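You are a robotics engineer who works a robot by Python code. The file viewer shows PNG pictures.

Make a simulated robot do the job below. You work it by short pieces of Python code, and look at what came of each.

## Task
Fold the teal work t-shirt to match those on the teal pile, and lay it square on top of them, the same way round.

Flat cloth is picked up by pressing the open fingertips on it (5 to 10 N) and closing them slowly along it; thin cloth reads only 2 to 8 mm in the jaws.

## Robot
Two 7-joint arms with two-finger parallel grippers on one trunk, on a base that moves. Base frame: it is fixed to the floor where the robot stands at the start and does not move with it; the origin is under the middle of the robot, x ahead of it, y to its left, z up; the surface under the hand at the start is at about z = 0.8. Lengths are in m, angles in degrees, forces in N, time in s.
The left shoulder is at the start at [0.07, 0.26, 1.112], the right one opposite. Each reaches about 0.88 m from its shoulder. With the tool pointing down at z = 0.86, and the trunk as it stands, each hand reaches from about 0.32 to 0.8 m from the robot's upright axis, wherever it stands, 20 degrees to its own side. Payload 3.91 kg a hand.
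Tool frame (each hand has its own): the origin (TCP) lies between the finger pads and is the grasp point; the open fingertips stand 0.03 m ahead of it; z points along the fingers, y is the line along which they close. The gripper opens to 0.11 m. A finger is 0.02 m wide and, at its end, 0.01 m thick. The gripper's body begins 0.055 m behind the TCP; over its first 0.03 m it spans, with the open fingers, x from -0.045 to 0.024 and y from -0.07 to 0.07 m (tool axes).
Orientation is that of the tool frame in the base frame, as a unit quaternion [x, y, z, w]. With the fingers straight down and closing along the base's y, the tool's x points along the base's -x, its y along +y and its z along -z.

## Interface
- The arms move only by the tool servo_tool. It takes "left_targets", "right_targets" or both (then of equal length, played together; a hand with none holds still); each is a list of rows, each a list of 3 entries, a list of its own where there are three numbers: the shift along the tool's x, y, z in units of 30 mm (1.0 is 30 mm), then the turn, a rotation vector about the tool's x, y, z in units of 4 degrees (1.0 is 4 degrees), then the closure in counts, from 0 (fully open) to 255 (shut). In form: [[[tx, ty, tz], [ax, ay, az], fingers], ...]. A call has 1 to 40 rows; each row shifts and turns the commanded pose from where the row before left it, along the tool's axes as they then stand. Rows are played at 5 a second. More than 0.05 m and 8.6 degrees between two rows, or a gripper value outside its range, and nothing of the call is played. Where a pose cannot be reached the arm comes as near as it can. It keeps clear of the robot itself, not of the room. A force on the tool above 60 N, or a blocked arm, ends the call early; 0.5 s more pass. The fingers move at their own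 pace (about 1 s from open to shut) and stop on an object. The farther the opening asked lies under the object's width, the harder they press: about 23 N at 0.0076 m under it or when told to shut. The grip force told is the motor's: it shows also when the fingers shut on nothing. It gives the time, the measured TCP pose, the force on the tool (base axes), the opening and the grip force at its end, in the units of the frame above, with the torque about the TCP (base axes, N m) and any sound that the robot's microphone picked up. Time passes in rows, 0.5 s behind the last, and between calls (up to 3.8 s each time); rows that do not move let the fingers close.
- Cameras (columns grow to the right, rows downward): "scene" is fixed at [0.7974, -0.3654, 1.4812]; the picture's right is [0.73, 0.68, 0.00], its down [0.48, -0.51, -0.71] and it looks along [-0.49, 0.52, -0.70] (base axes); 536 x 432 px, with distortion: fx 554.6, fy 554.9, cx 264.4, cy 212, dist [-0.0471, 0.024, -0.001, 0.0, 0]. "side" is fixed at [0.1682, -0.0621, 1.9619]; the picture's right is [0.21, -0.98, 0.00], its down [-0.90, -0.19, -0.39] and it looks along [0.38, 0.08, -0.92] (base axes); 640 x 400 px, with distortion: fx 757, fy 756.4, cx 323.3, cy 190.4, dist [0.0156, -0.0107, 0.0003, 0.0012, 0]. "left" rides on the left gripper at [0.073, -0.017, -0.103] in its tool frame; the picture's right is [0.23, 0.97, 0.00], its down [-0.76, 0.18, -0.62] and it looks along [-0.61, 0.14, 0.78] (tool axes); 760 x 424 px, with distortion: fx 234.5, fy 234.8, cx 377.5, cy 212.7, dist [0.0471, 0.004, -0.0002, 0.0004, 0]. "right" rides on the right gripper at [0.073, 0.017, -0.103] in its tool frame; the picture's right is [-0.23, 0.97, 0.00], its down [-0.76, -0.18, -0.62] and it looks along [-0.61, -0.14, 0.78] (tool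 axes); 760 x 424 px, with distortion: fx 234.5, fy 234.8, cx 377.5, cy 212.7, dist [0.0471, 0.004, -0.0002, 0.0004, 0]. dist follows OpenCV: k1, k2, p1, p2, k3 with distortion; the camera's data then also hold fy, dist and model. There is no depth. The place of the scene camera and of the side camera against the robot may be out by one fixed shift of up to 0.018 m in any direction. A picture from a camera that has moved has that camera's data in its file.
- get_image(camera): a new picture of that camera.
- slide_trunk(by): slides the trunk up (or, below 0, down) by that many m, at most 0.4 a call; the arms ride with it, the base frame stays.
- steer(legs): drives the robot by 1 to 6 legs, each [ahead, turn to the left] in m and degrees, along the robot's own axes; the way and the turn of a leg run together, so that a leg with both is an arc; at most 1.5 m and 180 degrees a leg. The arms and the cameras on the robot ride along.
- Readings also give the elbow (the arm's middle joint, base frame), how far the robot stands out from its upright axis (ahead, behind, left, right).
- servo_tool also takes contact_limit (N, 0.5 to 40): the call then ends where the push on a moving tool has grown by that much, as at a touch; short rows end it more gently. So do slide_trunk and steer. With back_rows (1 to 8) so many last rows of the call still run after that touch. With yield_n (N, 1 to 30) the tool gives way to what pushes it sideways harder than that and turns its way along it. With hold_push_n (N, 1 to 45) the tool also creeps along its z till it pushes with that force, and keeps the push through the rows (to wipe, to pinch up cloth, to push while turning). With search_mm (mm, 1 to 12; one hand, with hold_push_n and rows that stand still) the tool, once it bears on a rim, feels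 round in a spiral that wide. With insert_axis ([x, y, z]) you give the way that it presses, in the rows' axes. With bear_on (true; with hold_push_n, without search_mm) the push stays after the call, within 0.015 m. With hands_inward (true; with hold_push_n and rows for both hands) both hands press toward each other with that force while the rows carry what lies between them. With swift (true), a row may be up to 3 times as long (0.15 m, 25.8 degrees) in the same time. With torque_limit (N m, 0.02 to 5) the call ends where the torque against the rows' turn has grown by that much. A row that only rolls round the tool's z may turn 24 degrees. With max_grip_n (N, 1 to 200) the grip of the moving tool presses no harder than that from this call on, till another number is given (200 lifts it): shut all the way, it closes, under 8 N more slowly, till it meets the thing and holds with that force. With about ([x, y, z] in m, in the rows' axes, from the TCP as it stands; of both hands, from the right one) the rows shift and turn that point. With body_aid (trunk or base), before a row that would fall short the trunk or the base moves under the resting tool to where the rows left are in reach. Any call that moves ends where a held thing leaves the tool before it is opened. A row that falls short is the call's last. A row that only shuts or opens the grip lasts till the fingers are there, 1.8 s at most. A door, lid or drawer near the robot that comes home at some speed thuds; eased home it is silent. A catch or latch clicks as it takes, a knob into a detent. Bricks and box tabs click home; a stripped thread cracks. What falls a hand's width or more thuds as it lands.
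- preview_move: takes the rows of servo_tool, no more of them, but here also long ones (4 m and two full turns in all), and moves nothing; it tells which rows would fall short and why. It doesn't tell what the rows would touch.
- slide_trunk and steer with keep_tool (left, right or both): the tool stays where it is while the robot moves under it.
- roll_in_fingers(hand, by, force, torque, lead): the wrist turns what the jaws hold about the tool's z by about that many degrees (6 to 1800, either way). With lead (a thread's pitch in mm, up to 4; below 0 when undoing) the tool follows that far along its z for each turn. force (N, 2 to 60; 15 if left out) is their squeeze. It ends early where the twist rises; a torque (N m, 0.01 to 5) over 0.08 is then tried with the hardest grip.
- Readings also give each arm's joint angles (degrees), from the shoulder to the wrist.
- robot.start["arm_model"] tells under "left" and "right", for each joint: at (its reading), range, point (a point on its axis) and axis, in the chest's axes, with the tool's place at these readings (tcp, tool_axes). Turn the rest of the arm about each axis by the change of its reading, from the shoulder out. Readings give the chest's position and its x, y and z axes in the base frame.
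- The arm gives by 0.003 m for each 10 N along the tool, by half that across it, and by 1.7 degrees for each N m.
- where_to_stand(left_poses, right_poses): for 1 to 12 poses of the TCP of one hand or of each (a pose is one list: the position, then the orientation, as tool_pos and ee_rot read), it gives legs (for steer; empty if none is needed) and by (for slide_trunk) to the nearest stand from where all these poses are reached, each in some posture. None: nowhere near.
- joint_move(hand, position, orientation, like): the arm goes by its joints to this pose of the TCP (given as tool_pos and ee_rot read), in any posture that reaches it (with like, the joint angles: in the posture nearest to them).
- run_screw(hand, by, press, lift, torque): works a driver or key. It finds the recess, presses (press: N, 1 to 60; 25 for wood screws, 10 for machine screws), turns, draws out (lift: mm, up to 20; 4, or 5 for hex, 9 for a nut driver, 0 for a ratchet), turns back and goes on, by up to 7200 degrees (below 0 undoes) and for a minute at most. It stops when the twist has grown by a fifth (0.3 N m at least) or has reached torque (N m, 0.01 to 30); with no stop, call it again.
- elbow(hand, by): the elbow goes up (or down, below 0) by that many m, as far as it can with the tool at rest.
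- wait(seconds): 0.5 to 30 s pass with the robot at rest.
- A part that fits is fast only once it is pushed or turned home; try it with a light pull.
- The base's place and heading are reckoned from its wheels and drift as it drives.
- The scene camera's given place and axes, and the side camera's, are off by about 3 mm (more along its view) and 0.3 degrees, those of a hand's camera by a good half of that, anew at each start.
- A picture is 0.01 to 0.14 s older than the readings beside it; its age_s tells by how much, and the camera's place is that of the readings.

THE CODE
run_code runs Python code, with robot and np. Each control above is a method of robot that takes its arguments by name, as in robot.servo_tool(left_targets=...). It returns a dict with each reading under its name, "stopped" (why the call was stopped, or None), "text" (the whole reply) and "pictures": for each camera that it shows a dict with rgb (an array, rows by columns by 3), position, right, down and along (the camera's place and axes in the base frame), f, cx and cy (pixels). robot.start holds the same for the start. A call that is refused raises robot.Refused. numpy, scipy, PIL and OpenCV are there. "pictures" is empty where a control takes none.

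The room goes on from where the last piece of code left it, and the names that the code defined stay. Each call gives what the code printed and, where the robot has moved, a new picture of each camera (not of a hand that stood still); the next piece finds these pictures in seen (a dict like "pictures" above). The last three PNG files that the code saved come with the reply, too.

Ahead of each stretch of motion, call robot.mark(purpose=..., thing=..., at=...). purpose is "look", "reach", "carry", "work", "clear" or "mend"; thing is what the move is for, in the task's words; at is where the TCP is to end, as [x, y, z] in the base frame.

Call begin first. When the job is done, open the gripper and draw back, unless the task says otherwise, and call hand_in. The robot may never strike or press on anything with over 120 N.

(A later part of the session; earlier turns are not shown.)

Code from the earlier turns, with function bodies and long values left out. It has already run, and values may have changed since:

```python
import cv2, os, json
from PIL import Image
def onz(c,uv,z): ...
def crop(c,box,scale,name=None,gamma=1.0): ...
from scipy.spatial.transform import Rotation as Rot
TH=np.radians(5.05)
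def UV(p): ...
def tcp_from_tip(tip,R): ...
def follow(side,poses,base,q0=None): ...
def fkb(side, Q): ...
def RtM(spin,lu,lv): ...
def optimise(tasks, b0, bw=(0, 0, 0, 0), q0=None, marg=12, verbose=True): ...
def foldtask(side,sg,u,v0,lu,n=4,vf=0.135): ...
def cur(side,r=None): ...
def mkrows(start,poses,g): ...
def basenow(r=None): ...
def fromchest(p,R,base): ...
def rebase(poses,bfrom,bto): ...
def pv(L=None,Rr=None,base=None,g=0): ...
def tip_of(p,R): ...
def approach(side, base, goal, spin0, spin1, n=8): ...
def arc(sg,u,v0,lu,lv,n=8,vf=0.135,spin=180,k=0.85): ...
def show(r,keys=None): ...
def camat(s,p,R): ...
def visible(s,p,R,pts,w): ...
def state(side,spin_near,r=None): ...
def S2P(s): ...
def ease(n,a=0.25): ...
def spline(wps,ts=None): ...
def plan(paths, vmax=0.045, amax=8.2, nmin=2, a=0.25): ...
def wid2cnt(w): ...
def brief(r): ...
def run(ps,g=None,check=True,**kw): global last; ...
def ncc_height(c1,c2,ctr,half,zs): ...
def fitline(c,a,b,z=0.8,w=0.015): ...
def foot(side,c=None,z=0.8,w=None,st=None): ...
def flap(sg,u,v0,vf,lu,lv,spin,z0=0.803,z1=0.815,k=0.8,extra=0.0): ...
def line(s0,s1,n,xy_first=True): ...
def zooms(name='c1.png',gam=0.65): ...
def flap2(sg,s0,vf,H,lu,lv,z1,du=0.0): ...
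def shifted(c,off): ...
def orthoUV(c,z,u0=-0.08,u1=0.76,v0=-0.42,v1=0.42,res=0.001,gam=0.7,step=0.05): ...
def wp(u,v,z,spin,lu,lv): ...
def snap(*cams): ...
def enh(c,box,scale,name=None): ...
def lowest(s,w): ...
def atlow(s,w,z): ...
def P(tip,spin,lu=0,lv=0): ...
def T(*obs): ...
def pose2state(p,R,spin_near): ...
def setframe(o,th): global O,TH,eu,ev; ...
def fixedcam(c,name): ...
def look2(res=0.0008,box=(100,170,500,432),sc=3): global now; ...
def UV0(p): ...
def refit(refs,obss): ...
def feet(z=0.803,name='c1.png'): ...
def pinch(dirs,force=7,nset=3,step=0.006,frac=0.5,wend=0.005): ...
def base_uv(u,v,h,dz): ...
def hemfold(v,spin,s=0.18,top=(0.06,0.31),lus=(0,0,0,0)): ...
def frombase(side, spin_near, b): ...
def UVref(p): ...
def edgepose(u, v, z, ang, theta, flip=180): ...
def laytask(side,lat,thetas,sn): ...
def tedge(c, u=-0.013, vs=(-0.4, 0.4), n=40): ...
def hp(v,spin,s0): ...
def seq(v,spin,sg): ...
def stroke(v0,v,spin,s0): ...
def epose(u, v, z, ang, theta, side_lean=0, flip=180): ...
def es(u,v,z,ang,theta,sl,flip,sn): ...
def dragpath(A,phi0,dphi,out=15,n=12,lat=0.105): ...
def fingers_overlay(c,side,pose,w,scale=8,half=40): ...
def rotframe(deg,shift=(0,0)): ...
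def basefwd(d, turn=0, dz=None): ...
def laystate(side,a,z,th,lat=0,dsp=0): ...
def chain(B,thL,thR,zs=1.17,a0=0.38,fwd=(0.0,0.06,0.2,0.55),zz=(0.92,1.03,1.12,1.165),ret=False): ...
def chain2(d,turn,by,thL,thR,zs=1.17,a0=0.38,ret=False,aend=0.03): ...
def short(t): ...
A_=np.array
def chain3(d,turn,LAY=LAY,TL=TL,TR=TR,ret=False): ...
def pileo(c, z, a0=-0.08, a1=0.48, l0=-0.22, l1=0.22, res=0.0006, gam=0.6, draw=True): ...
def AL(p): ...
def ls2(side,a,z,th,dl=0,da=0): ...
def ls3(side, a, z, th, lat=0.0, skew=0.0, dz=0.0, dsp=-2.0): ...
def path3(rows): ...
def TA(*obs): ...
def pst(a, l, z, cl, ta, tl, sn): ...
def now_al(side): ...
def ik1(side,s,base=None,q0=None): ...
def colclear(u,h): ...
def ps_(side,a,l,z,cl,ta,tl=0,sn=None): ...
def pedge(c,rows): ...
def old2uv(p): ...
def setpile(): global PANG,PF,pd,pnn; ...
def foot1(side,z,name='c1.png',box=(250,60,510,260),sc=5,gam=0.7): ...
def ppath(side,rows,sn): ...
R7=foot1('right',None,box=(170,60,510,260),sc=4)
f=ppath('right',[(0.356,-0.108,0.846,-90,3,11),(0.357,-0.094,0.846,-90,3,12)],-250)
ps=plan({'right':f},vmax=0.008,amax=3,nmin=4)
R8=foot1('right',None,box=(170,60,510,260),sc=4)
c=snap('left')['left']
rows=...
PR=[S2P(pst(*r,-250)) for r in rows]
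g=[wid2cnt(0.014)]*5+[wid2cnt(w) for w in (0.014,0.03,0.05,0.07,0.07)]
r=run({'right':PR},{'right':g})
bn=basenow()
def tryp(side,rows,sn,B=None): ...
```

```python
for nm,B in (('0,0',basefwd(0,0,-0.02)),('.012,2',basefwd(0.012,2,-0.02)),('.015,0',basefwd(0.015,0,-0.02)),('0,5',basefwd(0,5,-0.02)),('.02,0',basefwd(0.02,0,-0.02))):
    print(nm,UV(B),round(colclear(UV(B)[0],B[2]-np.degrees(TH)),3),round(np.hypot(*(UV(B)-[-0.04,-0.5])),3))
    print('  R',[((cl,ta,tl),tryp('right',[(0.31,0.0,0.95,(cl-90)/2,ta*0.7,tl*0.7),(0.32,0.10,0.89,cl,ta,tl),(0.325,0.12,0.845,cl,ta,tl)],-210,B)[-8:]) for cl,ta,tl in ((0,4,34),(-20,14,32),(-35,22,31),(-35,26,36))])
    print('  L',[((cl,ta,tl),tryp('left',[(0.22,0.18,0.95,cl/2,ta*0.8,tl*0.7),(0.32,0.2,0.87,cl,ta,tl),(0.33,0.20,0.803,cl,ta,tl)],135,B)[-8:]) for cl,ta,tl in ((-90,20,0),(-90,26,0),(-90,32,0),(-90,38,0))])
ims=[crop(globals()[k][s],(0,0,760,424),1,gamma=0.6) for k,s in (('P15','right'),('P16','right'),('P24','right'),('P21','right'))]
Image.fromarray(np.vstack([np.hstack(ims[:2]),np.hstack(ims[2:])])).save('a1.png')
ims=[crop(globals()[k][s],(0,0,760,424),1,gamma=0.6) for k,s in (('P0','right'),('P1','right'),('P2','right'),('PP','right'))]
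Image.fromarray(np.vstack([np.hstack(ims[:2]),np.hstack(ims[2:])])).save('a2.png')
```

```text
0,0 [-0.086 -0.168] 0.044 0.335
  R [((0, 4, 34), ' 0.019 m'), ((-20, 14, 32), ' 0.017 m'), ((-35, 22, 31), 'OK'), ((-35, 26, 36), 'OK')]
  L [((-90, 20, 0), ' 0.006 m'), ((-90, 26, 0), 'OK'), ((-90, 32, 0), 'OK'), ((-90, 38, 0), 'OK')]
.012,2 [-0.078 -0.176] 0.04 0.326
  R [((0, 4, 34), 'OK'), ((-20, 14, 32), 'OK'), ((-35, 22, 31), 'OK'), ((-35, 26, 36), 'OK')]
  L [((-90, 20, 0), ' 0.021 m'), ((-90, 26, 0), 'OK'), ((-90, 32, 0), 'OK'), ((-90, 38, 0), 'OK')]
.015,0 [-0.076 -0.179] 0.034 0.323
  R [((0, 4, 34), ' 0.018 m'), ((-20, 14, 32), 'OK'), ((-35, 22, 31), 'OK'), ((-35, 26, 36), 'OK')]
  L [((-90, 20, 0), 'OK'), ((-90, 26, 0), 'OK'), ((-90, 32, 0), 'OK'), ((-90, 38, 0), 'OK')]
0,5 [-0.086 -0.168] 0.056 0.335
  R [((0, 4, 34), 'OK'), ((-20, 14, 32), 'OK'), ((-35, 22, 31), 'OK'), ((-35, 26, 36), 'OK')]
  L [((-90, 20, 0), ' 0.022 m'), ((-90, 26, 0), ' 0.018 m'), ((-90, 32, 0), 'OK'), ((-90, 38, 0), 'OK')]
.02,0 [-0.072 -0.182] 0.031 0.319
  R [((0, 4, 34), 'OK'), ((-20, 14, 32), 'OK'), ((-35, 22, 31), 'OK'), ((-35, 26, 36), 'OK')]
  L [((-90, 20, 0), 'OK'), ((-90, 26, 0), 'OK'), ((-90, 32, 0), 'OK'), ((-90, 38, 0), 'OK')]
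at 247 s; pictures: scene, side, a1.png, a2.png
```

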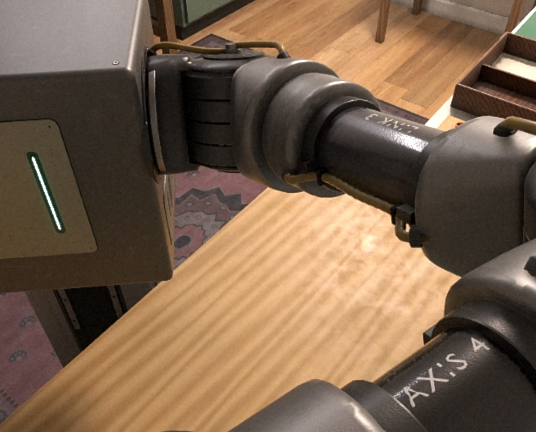

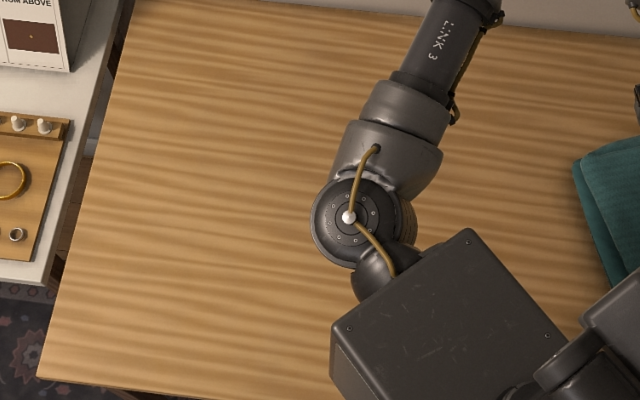

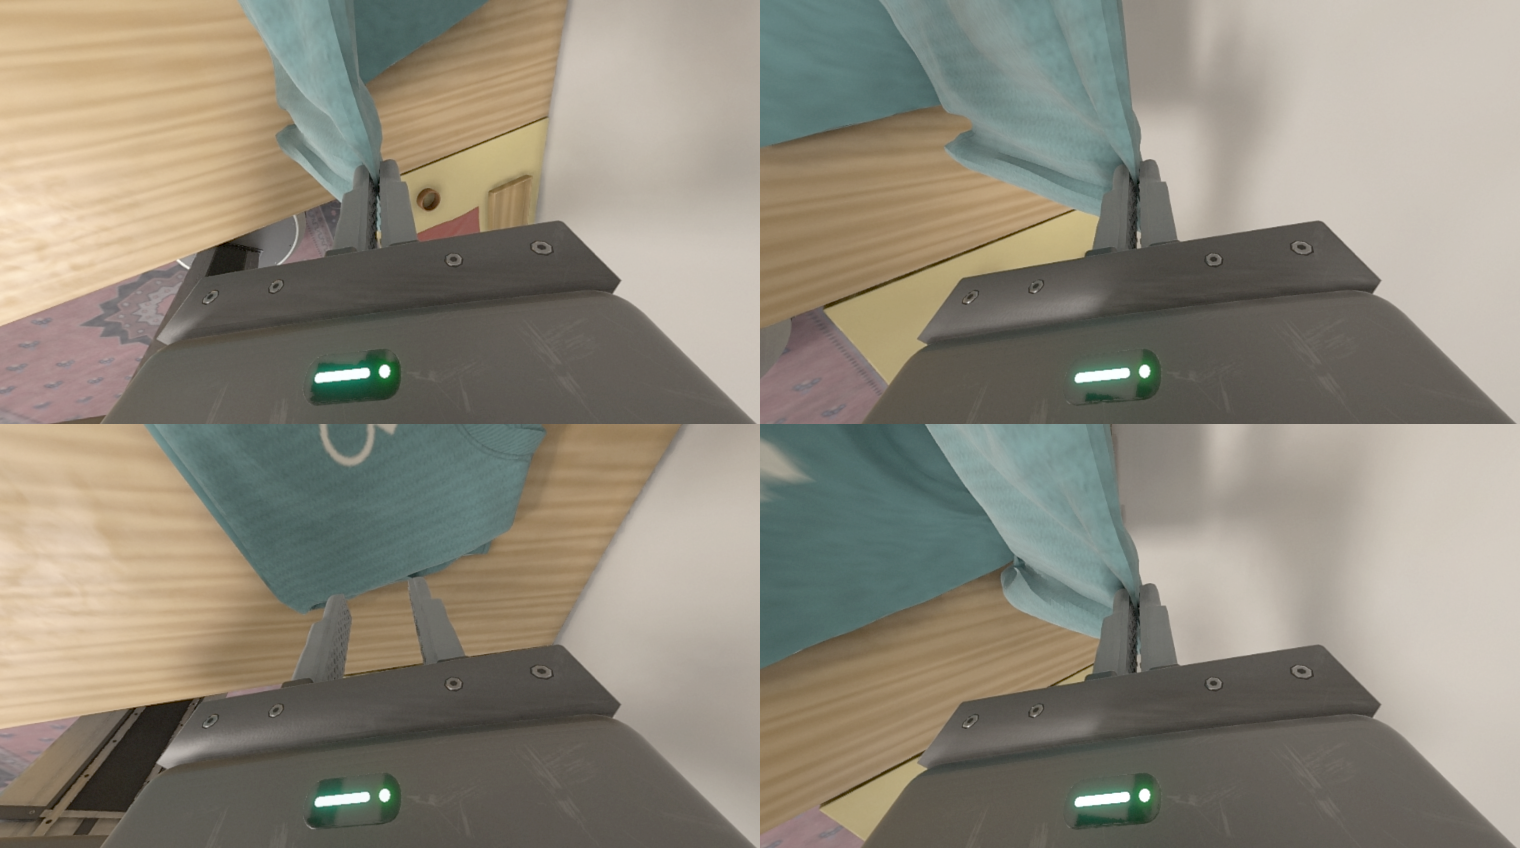

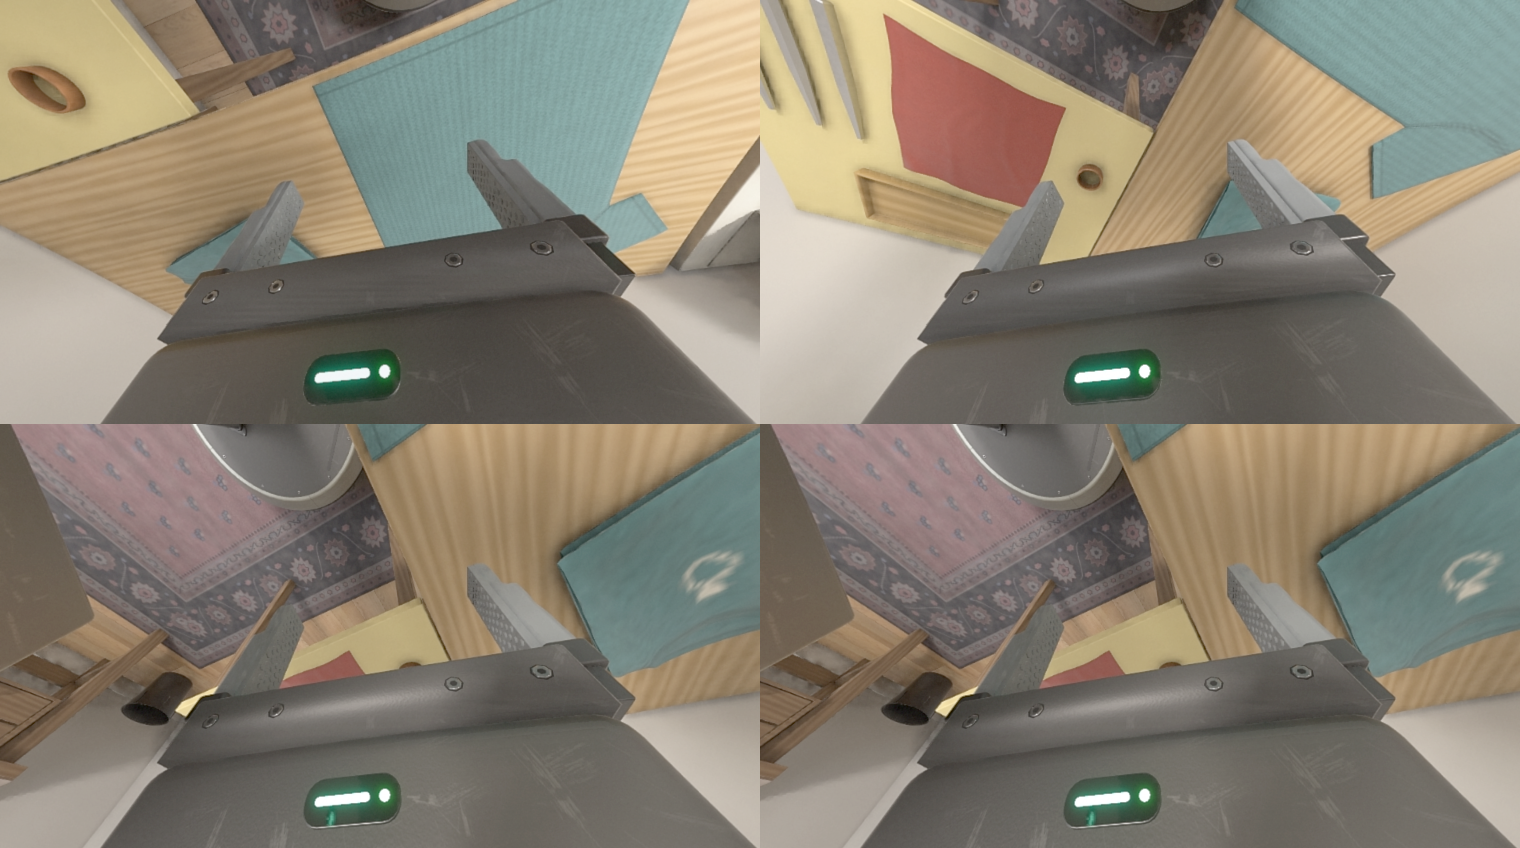

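```python
OR=(-35,23.5,32)
fR=ppath('right',[(0.315,-0.04,0.975,-62,14,19),(0.320,0.104,0.965,*OR)],-230)
fL=ppath('left',[(0.16,0.185,1.035,-50,24,0),(0.225,0.222,1.04,-90,30,0)],140)
robot.mark(purpose='mend',thing='teal work t-shirt (far hem flap has slipped out)',at=[float(x) for x in S2P(pst(0.322,0.108,0.853,*OR,-200))[0]])
ps=plan({'left':fL,'right':fR},vmax=0.04); print(len(ps['left']))
r=run(ps,{'left':wid2cnt(0.04),'right':wid2cnt(0.036)})
if r:
    P27=snap('left','right')
    last=robot.slide_trunk(by=-0.08); brief(last); print(now_al('left'),now_al('right'),last['left_elbow'],last['right_elbow'])
```

```text
15
t 250.0 stopped: None
  left tip [ 0.935 -0.512  1.041] uv [ 0.587 -0.544] F [0.3, -0.3, -0.2] w 0.04 gf 0.0 q [115.5, 26.7, -118.9, 74.9, -51.8, 12.1, -58.3]
  right tip [ 0.869 -0.649  0.965] uv [ 0.511 -0.676] F [-0.2, -0.8, -0.1] w 0.0355 gf 0.0 q [100.2, -14.2, -124.9, 37.1, -37.7, 17.1, -52.4]
  > left joints allow a turn about the tool's z of: [130.0, -250.0]
  > right joints allow a turn about the tool's z of: [350.0, -140.0]
  base [  0.236  -0.185 -42.532   0.061]
t 251.6 stopped: None
  left tip [ 0.935 -0.512  0.961] uv [ 0.587 -0.544] F [0.2, -0.4, 0.0] w 0.04 gf 0.0 q [115.5, 26.7, -118.8, 74.8, -51.8, 12.1, -58.3]
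  right tip [ 0.868 -0.648  0.886] uv [ 0.511 -0.676] F [-0.6, -0.9, -0.2] w 0.0355 gf 0.1 q [100.7, -14.2, -126.0, 37.7, -36.8, 17.5, -51.0]
  base [  0.236  -0.185 -42.532  -0.019]
[  0.225   0.222   0.961 -89.99   30.011   0.117] [  0.32    0.104   0.886 -35.155  23.283  32.01 ] [0.8, -0.152, 1.23] [0.454, -0.58, 1.142]
at 252 s; pictures: scene, right, left, side
```

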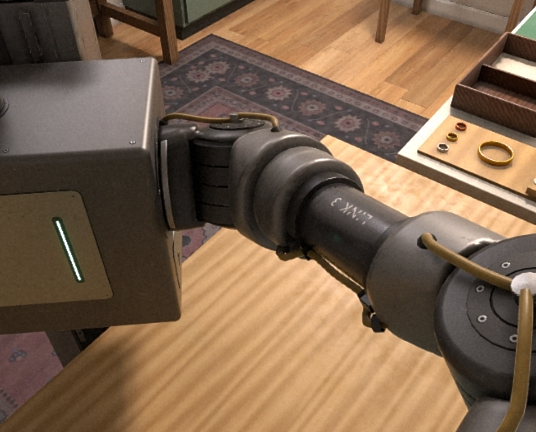

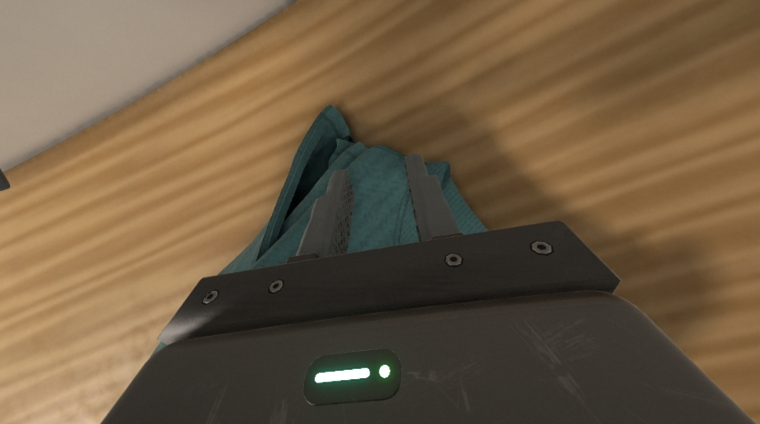

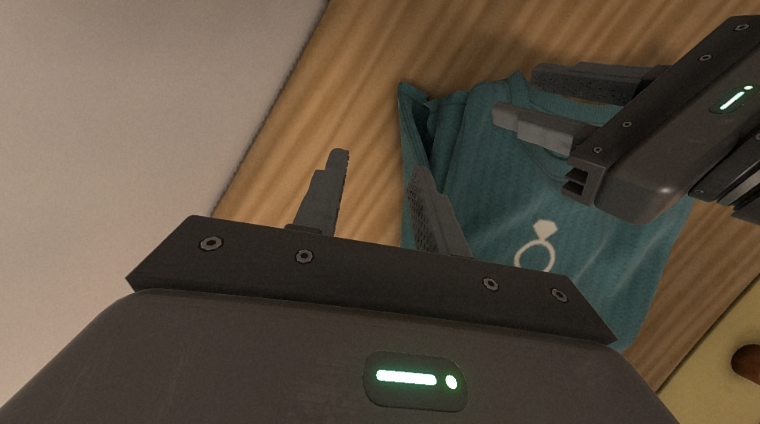

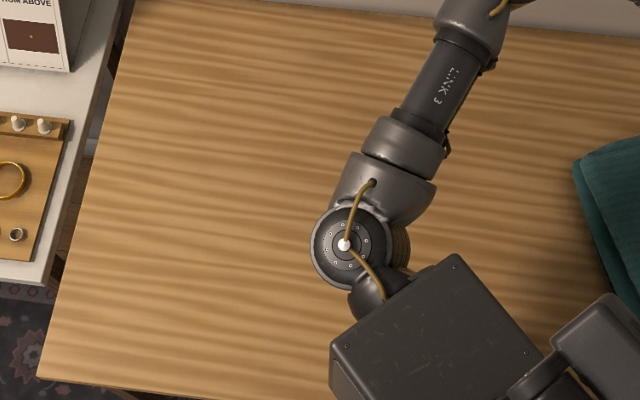

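```python
P28=snap('left','right'); Lc,Rc_=P28['left'],P28['right']
print('flap tip',TA((Lc,A_([400,82.])),(Rc_,A_([331,105.]))))
def draw_feet(im,res,a0,l1,side,w=None,st=None):
    p,R=cur(side) if st is None else S2P(st); w=w or last[side+'_gripper_width']
    for sg in (-1,1):
        q=np.array([AL(UV(p+R.apply([x,sg*y,0.03]))) for x,y in [(-.01,w/2),(.01,w/2),(.01,w/2+.01),(-.01,w/2+.01)]])
        cv2.polylines(im,[np.round(np.c_[(q[:,0]-a0)/res,(l1-q[:,1])/res]).astype(np.int32)],True,(255,255,0),1)
    return im
ims=[draw_feet(pileo(c,0.85,0.18,0.40,0.0,0.25,0.00035),0.00035,0.18,0.25,'right') for c in (Lc,Rc_)]
Image.fromarray(np.hstack(ims)).save('a1.png')
ims=[draw_feet(pileo(c,0.85,0.18,0.40,0.0,0.25,0.00035),0.00035,0.18,0.25,'right') for c in (P27['left'],P27['right'])]
Image.fromarray(np.hstack(ims)).save('a2.png')
a=enh(Lc,(380,55,540,195),5); b=enh(Rc_,(270,85,430,225),5); Image.fromarray(np.hstack([a,b])).save('a3.png')
```

```text
flap tip (array([0.338, 0.2  , 0.811]), np.float64(3.3))
at 252 s; pictures: a1.png, a2.png, a3.png
```

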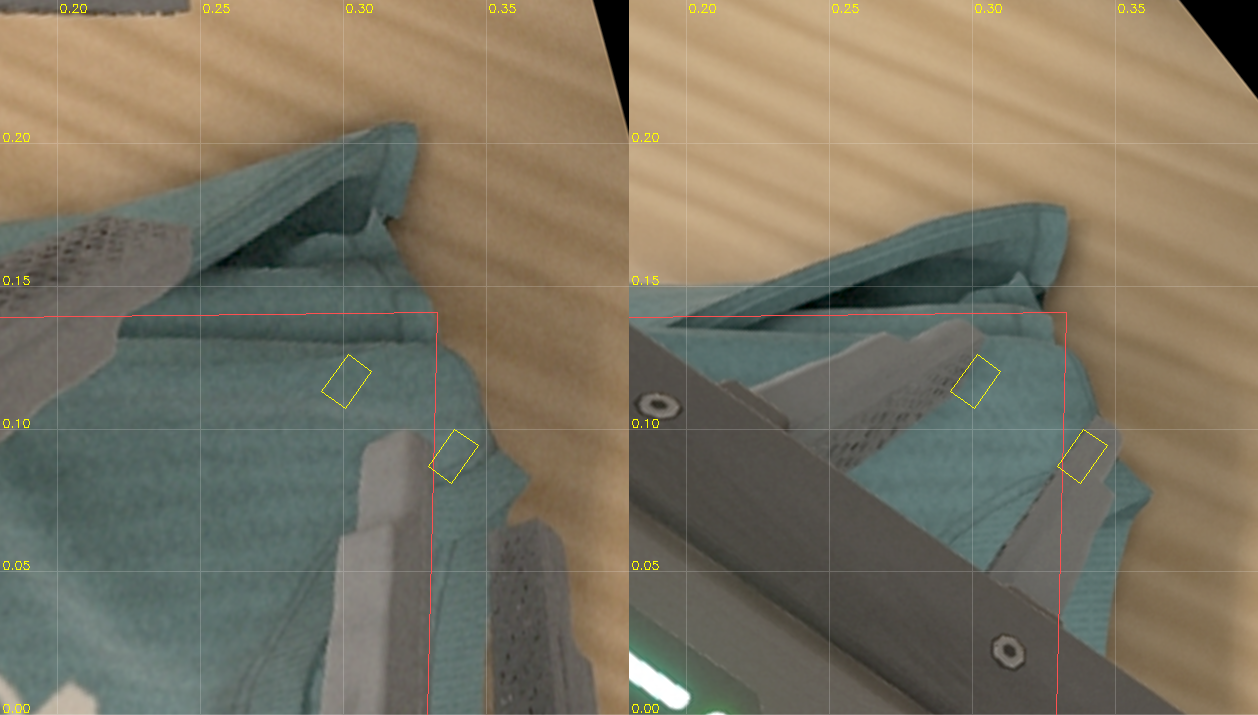

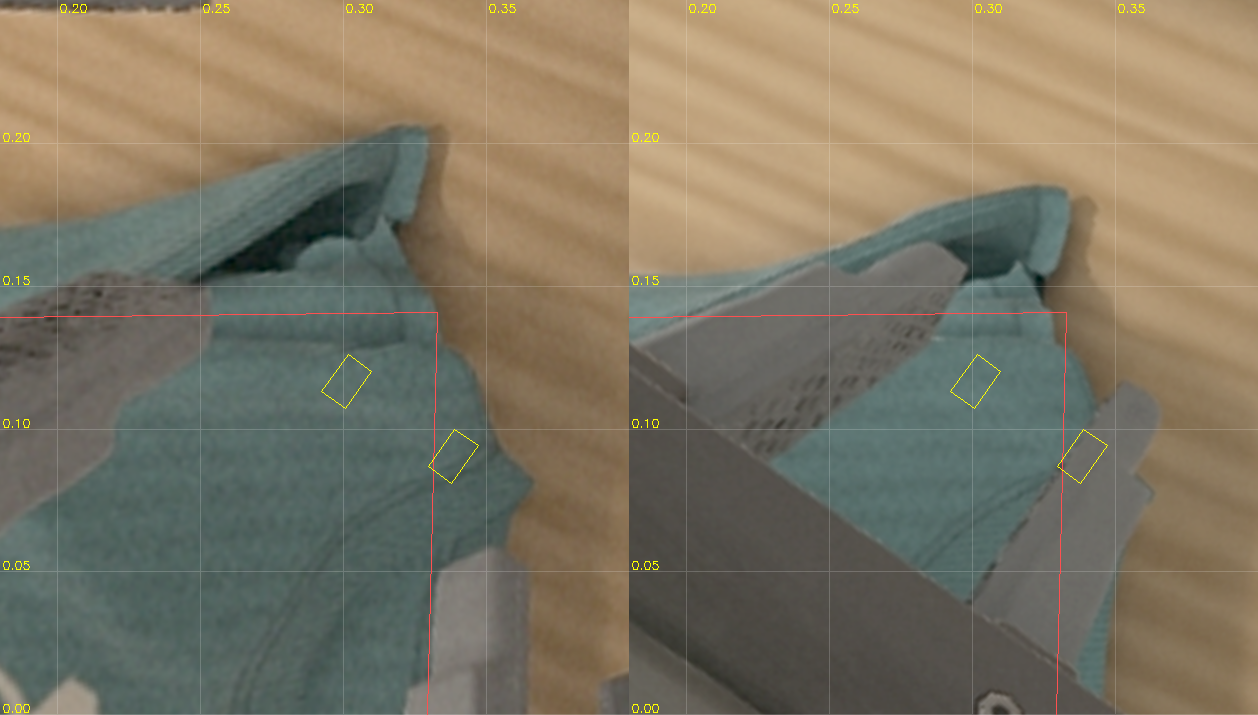

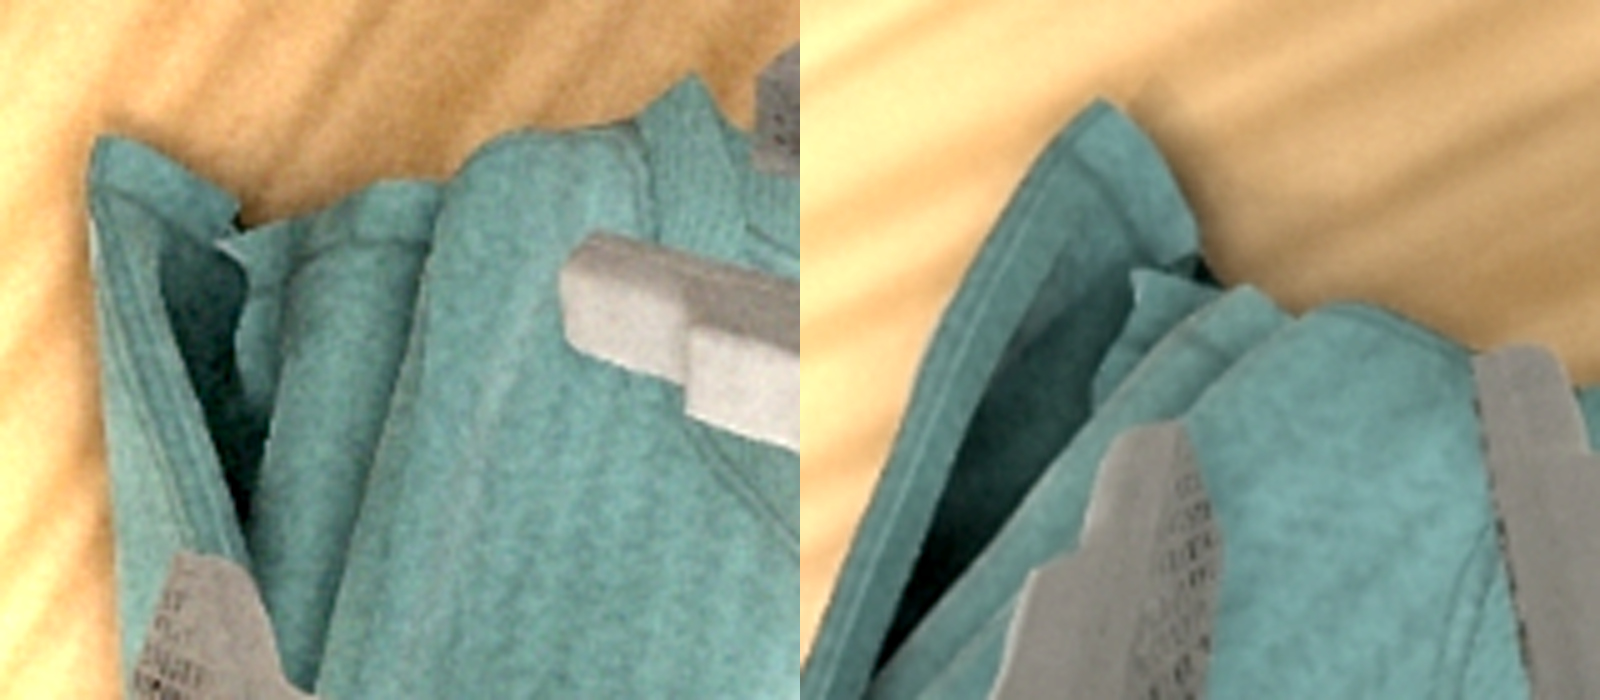

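```python
s0=state('right',-200); s1=pst(0.320,0.109,0.844,*OR,-200)
r=run({'right':line(s0,s1,9)},contact_limit=3)
print(now_al('right'),lowest(state('right',-200),0.036))
n=snap('left','right'); a=enh(n['left'],(380,40,580,195),4); b=enh(n['right'],(270,85,470,240),4); Image.fromarray(np.hstack([a,b])).save('a3.png')
```

```text
t 254.0 stopped: stopped in row 9 (right hand): the force on the tool changed by as much as was asked; the commanded pose now lies on the row's line, as far along as the tool got
  left tip [ 0.935 -0.512  0.96 ] uv [ 0.588 -0.545] F [-0.1, -0.4, -0.6] w 0.04 gf 0.1 q [115.4, 26.7, -118.9, 74.8, -51.7, 12.1, -58.3]
  right tip [ 0.873 -0.646  0.851] uv [ 0.516 -0.674] F [-0.1, -1.1, 1.4] w 0.0355 gf 0.1 q [96.4, -15.8, -127.6, 33.9, -34.7, 17.0, -52.0]
  > right joints allow a turn about the tool's z of: [260.0, -140.0]
  > stopped in row 9 (right hand): the force on the tool changed by as much as was asked; the commanded pose now lies on the row's line, as far along as the tool got
  base [  0.236  -0.185 -42.532  -0.019]
[  0.32    0.109   0.851 -34.935  23.299  32.159] 0.8450820512359065
at 254 s; pictures: scene, right, side, a3.png
```

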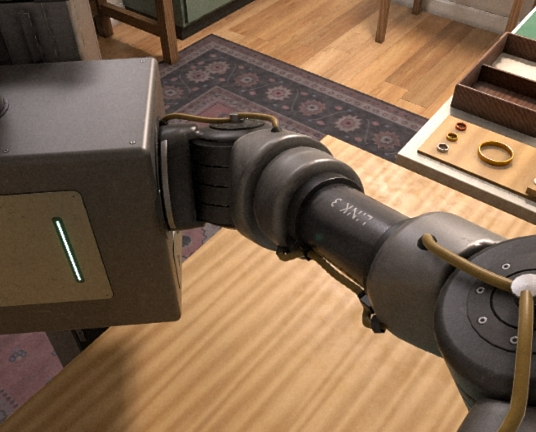

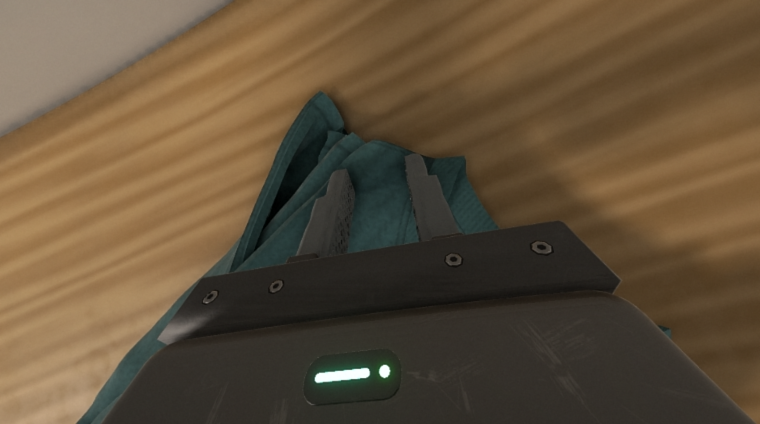

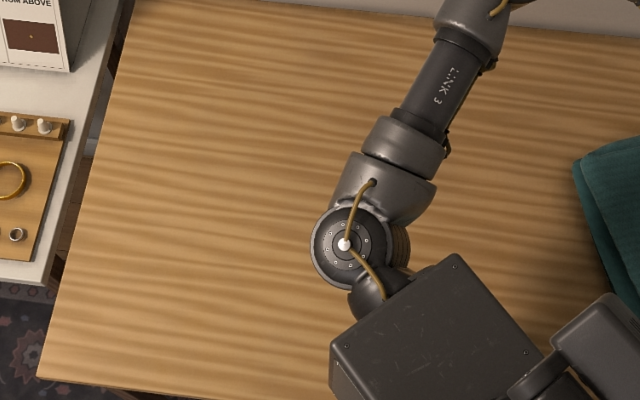

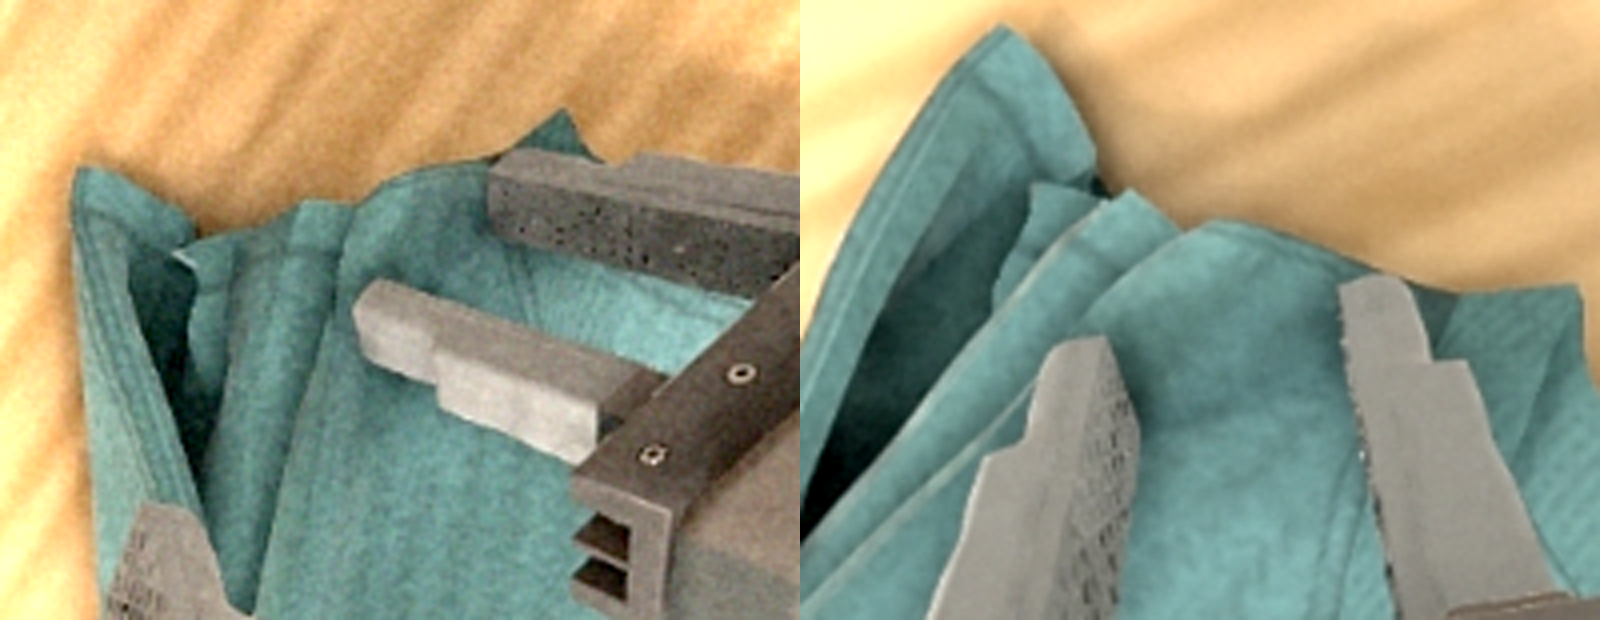

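```python
p,R=cur('right'); R2=R*Rot.from_euler('x',3,degrees=True); t=tip_of(p,R)+[0,0,-0.002]; pz=(tcp_from_tip(t,R2),R2)
ws=[0.036,0.036,0.031,0.026,0.021,0.017,0.013,0,0,0,0]
r=run({'right':[pz]*len(ws)},{'right':[wid2cnt(w) for w in ws]})
print(now_al('right'))
n=snap('left','right'); a=enh(n['left'],(380,40,580,195),4); b=enh(n['right'],(270,85,470,240),4); Image.fromarray(np.hstack([a,b])).save('a3.png')
```

```text
t 258.0 stopped: None
  left tip [ 0.935 -0.512  0.96 ] uv [ 0.587 -0.545] F [0.2, -0.4, -0.4] w 0.04 gf 0.0 q [115.4, 26.7, -118.9, 74.8, -51.7, 12.1, -58.3]
  right tip [ 0.873 -0.645  0.85 ] uv [ 0.515 -0.673] F [-0.5, -0.2, 2.4] w 0.0 gf 18.1 q [95.9, -14.4, -126.8, 33.9, -32.8, 19.1, -53.4]
  > right joints allow a turn about the tool's z of: [250.0, -140.0]
  base [  0.236  -0.185 -42.532  -0.019]
[  0.319   0.109   0.85  -32.963  20.747  33.801]
at 258 s; pictures: scene, right, side, a3.png
```

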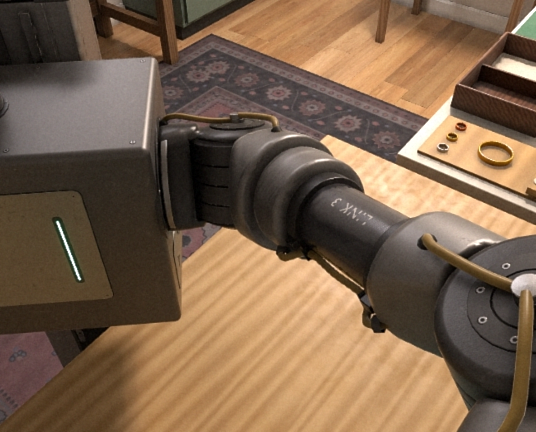

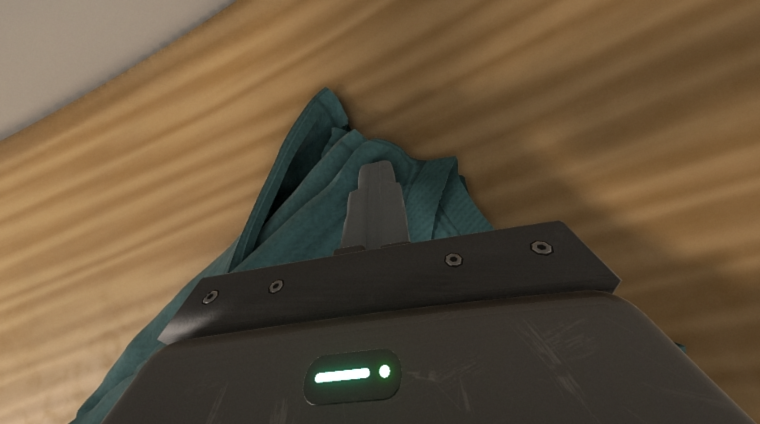

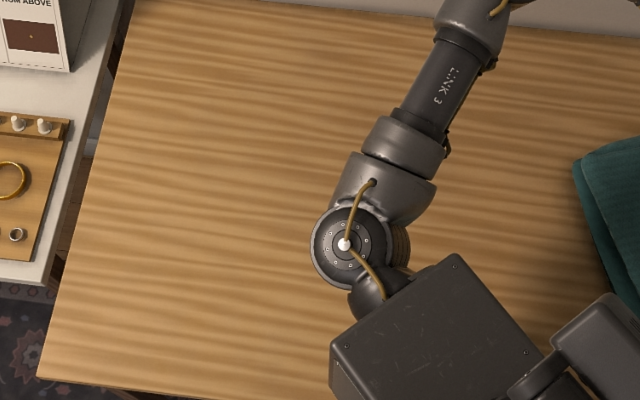

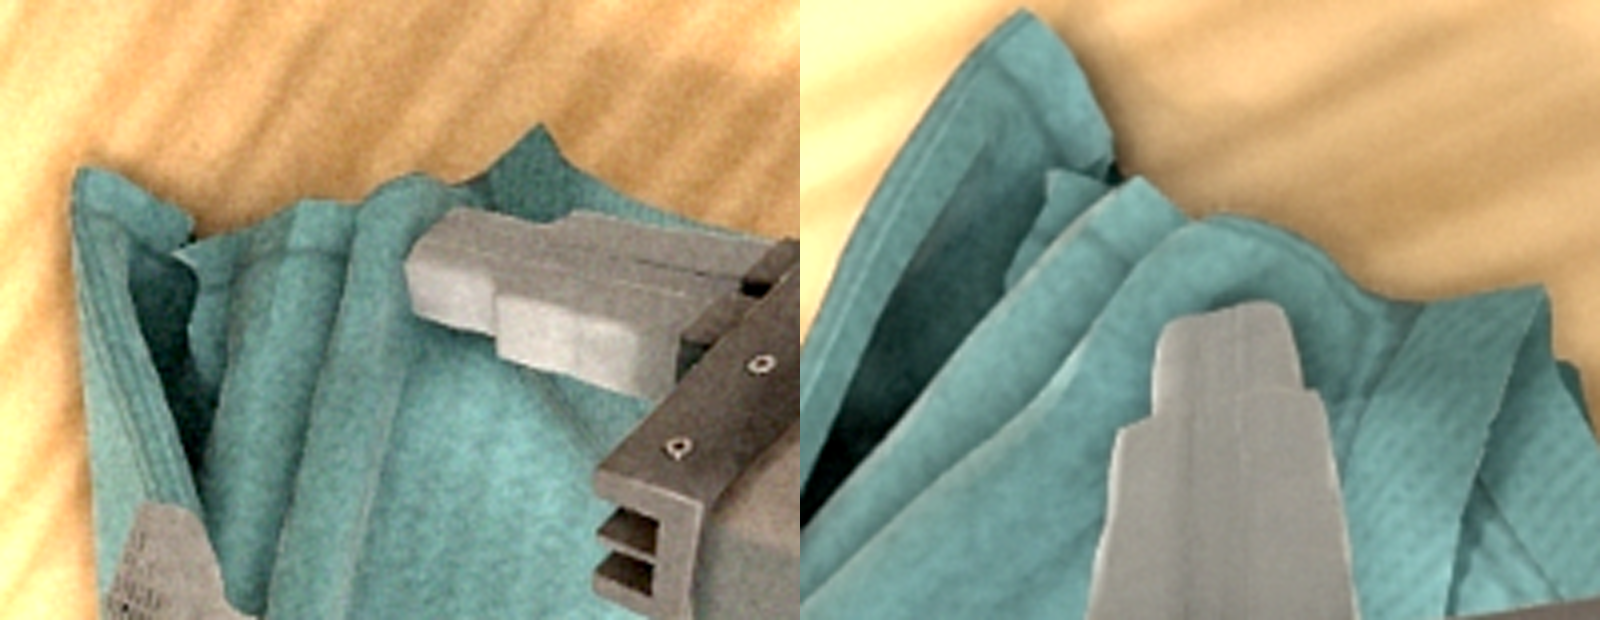

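```python
def lev(cl,tot,tilt=0):
    # lean by tot at right angles to the closing line; tilt>0 puts the -y finger lower
    d=np.radians(cl+90); v=np.tan(np.radians(tot))*np.array([np.cos(d),np.sin(d)])+np.tan(np.radians(tilt))/np.cos(np.radians(tot))*np.array([np.cos(np.radians(cl)),np.sin(np.radians(cl))])
    return (cl,float(np.degrees(np.arctan(v[0]))),float(np.degrees(np.arctan(v[1]))))
for cl,tot,tilt in ((-55,40,3),(-60,42,3),(-60,46,3),(-68,46,3),(-60,42,0),(-68,46,0),(-50,40,4)):
    o=lev(cl,tot,tilt); print(np.round(o),tot,tilt,tryp('right',[(0.318,0.112,0.875,(cl-33)/2,(o[1]+21)/2,(o[2]+34)/2),(0.316,0.128,0.875,*o),(0.316,0.128,0.848,*o)],-200))
o=lev(-60,42,3); st=pst(0.316,0.126,0.85,*o,-200); p,R=S2P(st)
print([round((p+R.apply([-0.01,y,0.03]))[2],4) for y in (-0.022,0.022)])
ims=[draw_feet(pileo(c,0.85,0.18,0.40,0.0,0.25,0.00035),0.00035,0.18,0.25,'right',0.034,st) for c in (n['left'],n['right'])]
Image.fromarray(np.hstack(ims)).save('a1.png')
```

```text
[-55.  36.  23.] 40 3 right 6, 7 short by 0.007 m
[-60.  39.  21.] 42 3 right 6, 7 short by 0.009 m
[-60.  43.  24.] 46 3 OK
[-68.  45.  18.] 46 3 right 11 short by 0.007 m
[-60.  38.  24.] 42 0 OK
[-68.  44.  21.] 46 0 OK
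[-50.  35.  25.] 40 4 OK
[np.float64(0.8418), np.float64(0.8449)]
at 259 s; pictures: scene, side, a1.png
```

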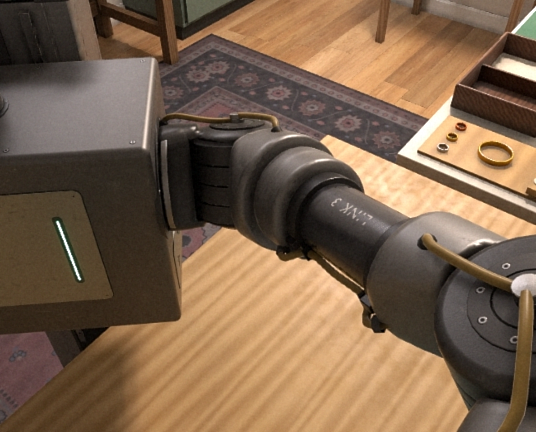

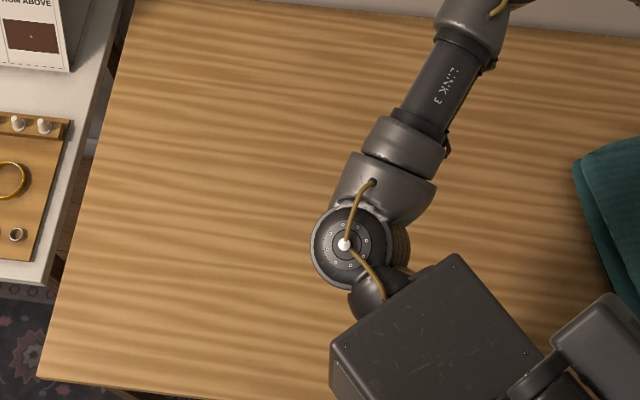

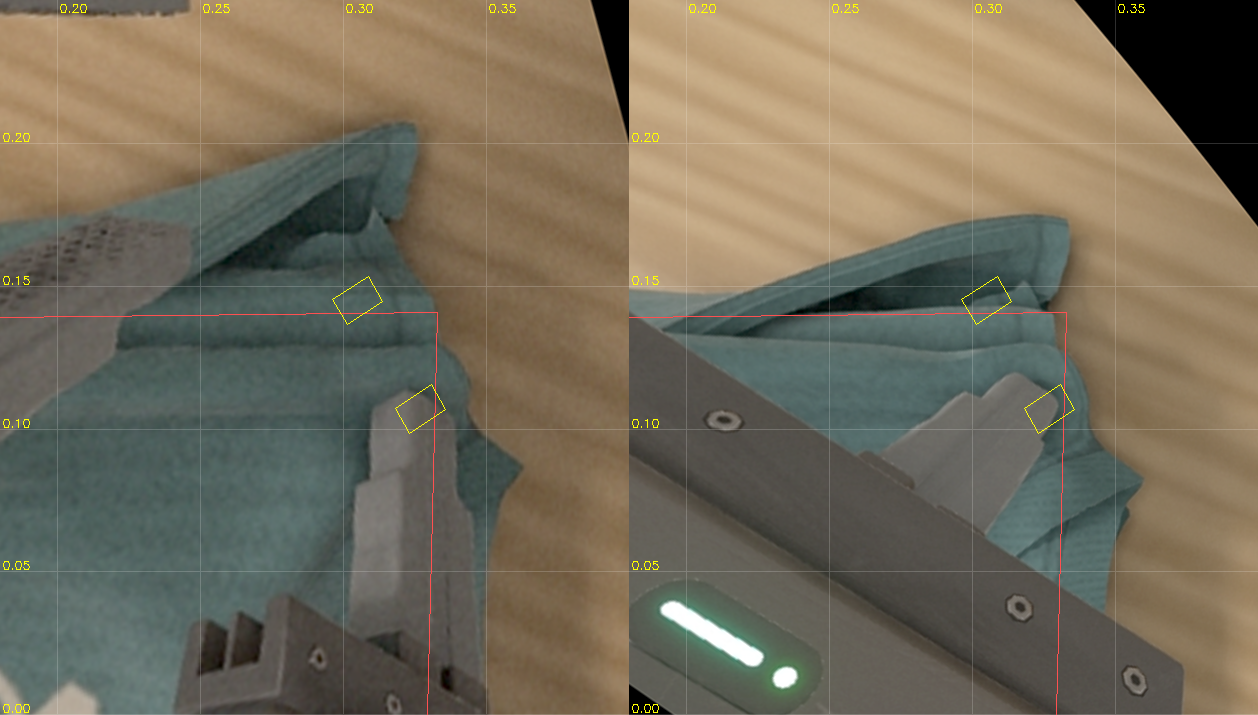

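```python
OR2=lev(-60,46,3); print(OR2)
f=ppath('right',[(0.318,0.110,0.866,-38,25,33),(0.316,0.117,0.879,-50,35,29),(0.314,0.123,0.874,*OR2)],-200)
ps=plan({'right':f},vmax=0.02,amax=7); N=len(ps['right']); print(N)
r=run(ps,{'right':[255]+[wid2cnt(0.04)]*(N-1)})
if r:
    n=snap('left','right')
    ims=[draw_feet(pileo(c,0.85,0.18,0.40,0.0,0.25,0.00035),0.00035,0.18,0.25,'right') for c in (n['left'],n['right'])]
    Image.fromarray(np.hstack(ims)).save('a1.png')
```

```text
(-60, 43.061306441348066, 24.34336419767626)
8
t 260.9 stopped: None
  left tip [ 0.936 -0.512  0.96 ] uv [ 0.588 -0.545] F [-0.1, -0.5, 0.0] w 0.04 gf 0.0 q [115.4, 26.7, -118.9, 74.8, -51.7, 12.1, -58.3]
  right tip [ 0.883 -0.635  0.872] uv [ 0.526 -0.663] F [-0.6, -0.6, -0.3] w 0.04 gf 0.0 q [88.3, -23.5, -87.9, 21.2, -50.8, -30.8, -66.8]
  > right joints allow a turn about the tool's z of: [210.0, -100.0]
  base [  0.236  -0.185 -42.54   -0.019]
at 261 s; pictures: scene, right, side, a1.png
```

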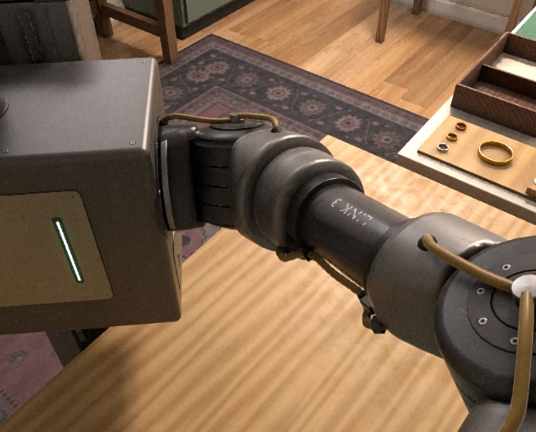

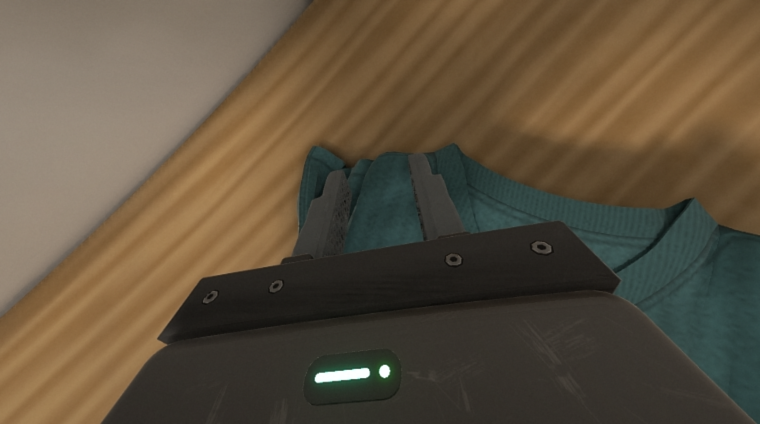

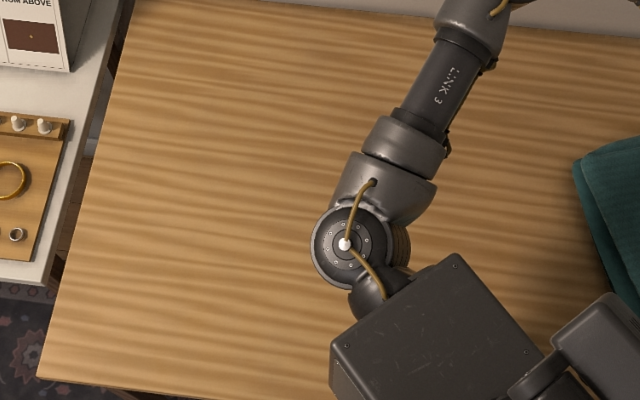

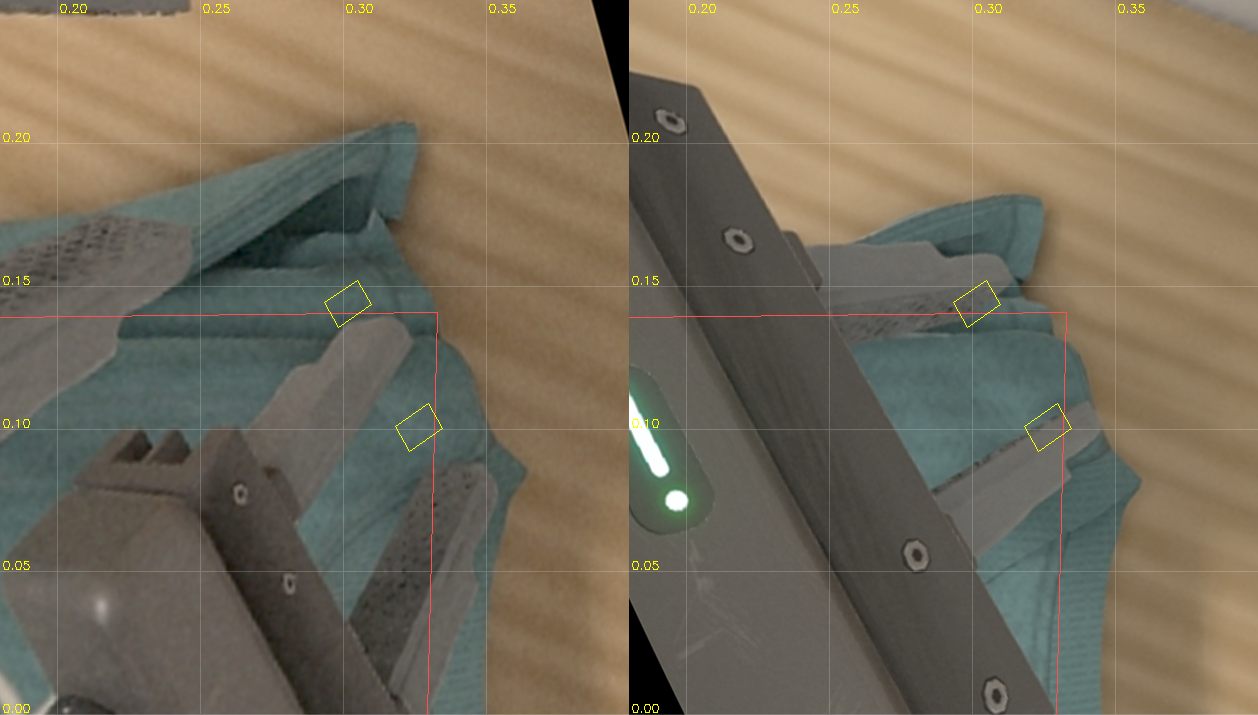

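```python
s0=state('right',-220); s1=pst(0.314,0.125,0.843,*OR2,-220); print(now_al('right'))
r=run({'right':line(s0,s1,7)},contact_limit=3)
print(now_al('right'),lowest(state('right',-220),0.04))
n=snap('left','right'); a=enh(n['left'],(380,40,580,195),4); b=enh(n['right'],(270,85,470,240),4); Image.fromarray(np.hstack([a,b])).save('a3.png')
```

```text
[  0.314   0.122   0.872 -60.102  42.82   23.809]
t 263.0 stopped: stopped in row 7 (right hand): the force on the tool changed by as much as was asked; the commanded pose now lies on the row's line, as far along as the tool got
  left tip [ 0.935 -0.512  0.96 ] uv [ 0.587 -0.544] F [0.2, -0.3, -0.4] w 0.04 gf 0.0 q [115.4, 26.7, -118.9, 74.8, -51.8, 12.1, -58.3]
  right tip [ 0.886 -0.633  0.85 ] uv [ 0.53  -0.662] F [-0.1, -0.9, 1.0] w 0.04 gf 0.0 q [83.6, -22.5, -80.0, 22.0, -44.6, -38.5, -76.4]
  > right joints allow a turn about the tool's z of: [170.0, -100.0]
  > stopped in row 7 (right hand): the force on the tool changed by as much as was asked; the commanded pose now lies on the row's line, as far along as the tool got
  base [  0.236  -0.185 -42.532  -0.019]
[  0.314   0.126   0.85  -60.165  43.405  24.355] 0.8406714063928585
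at 263 s; pictures: scene, right, side, a3.png
```

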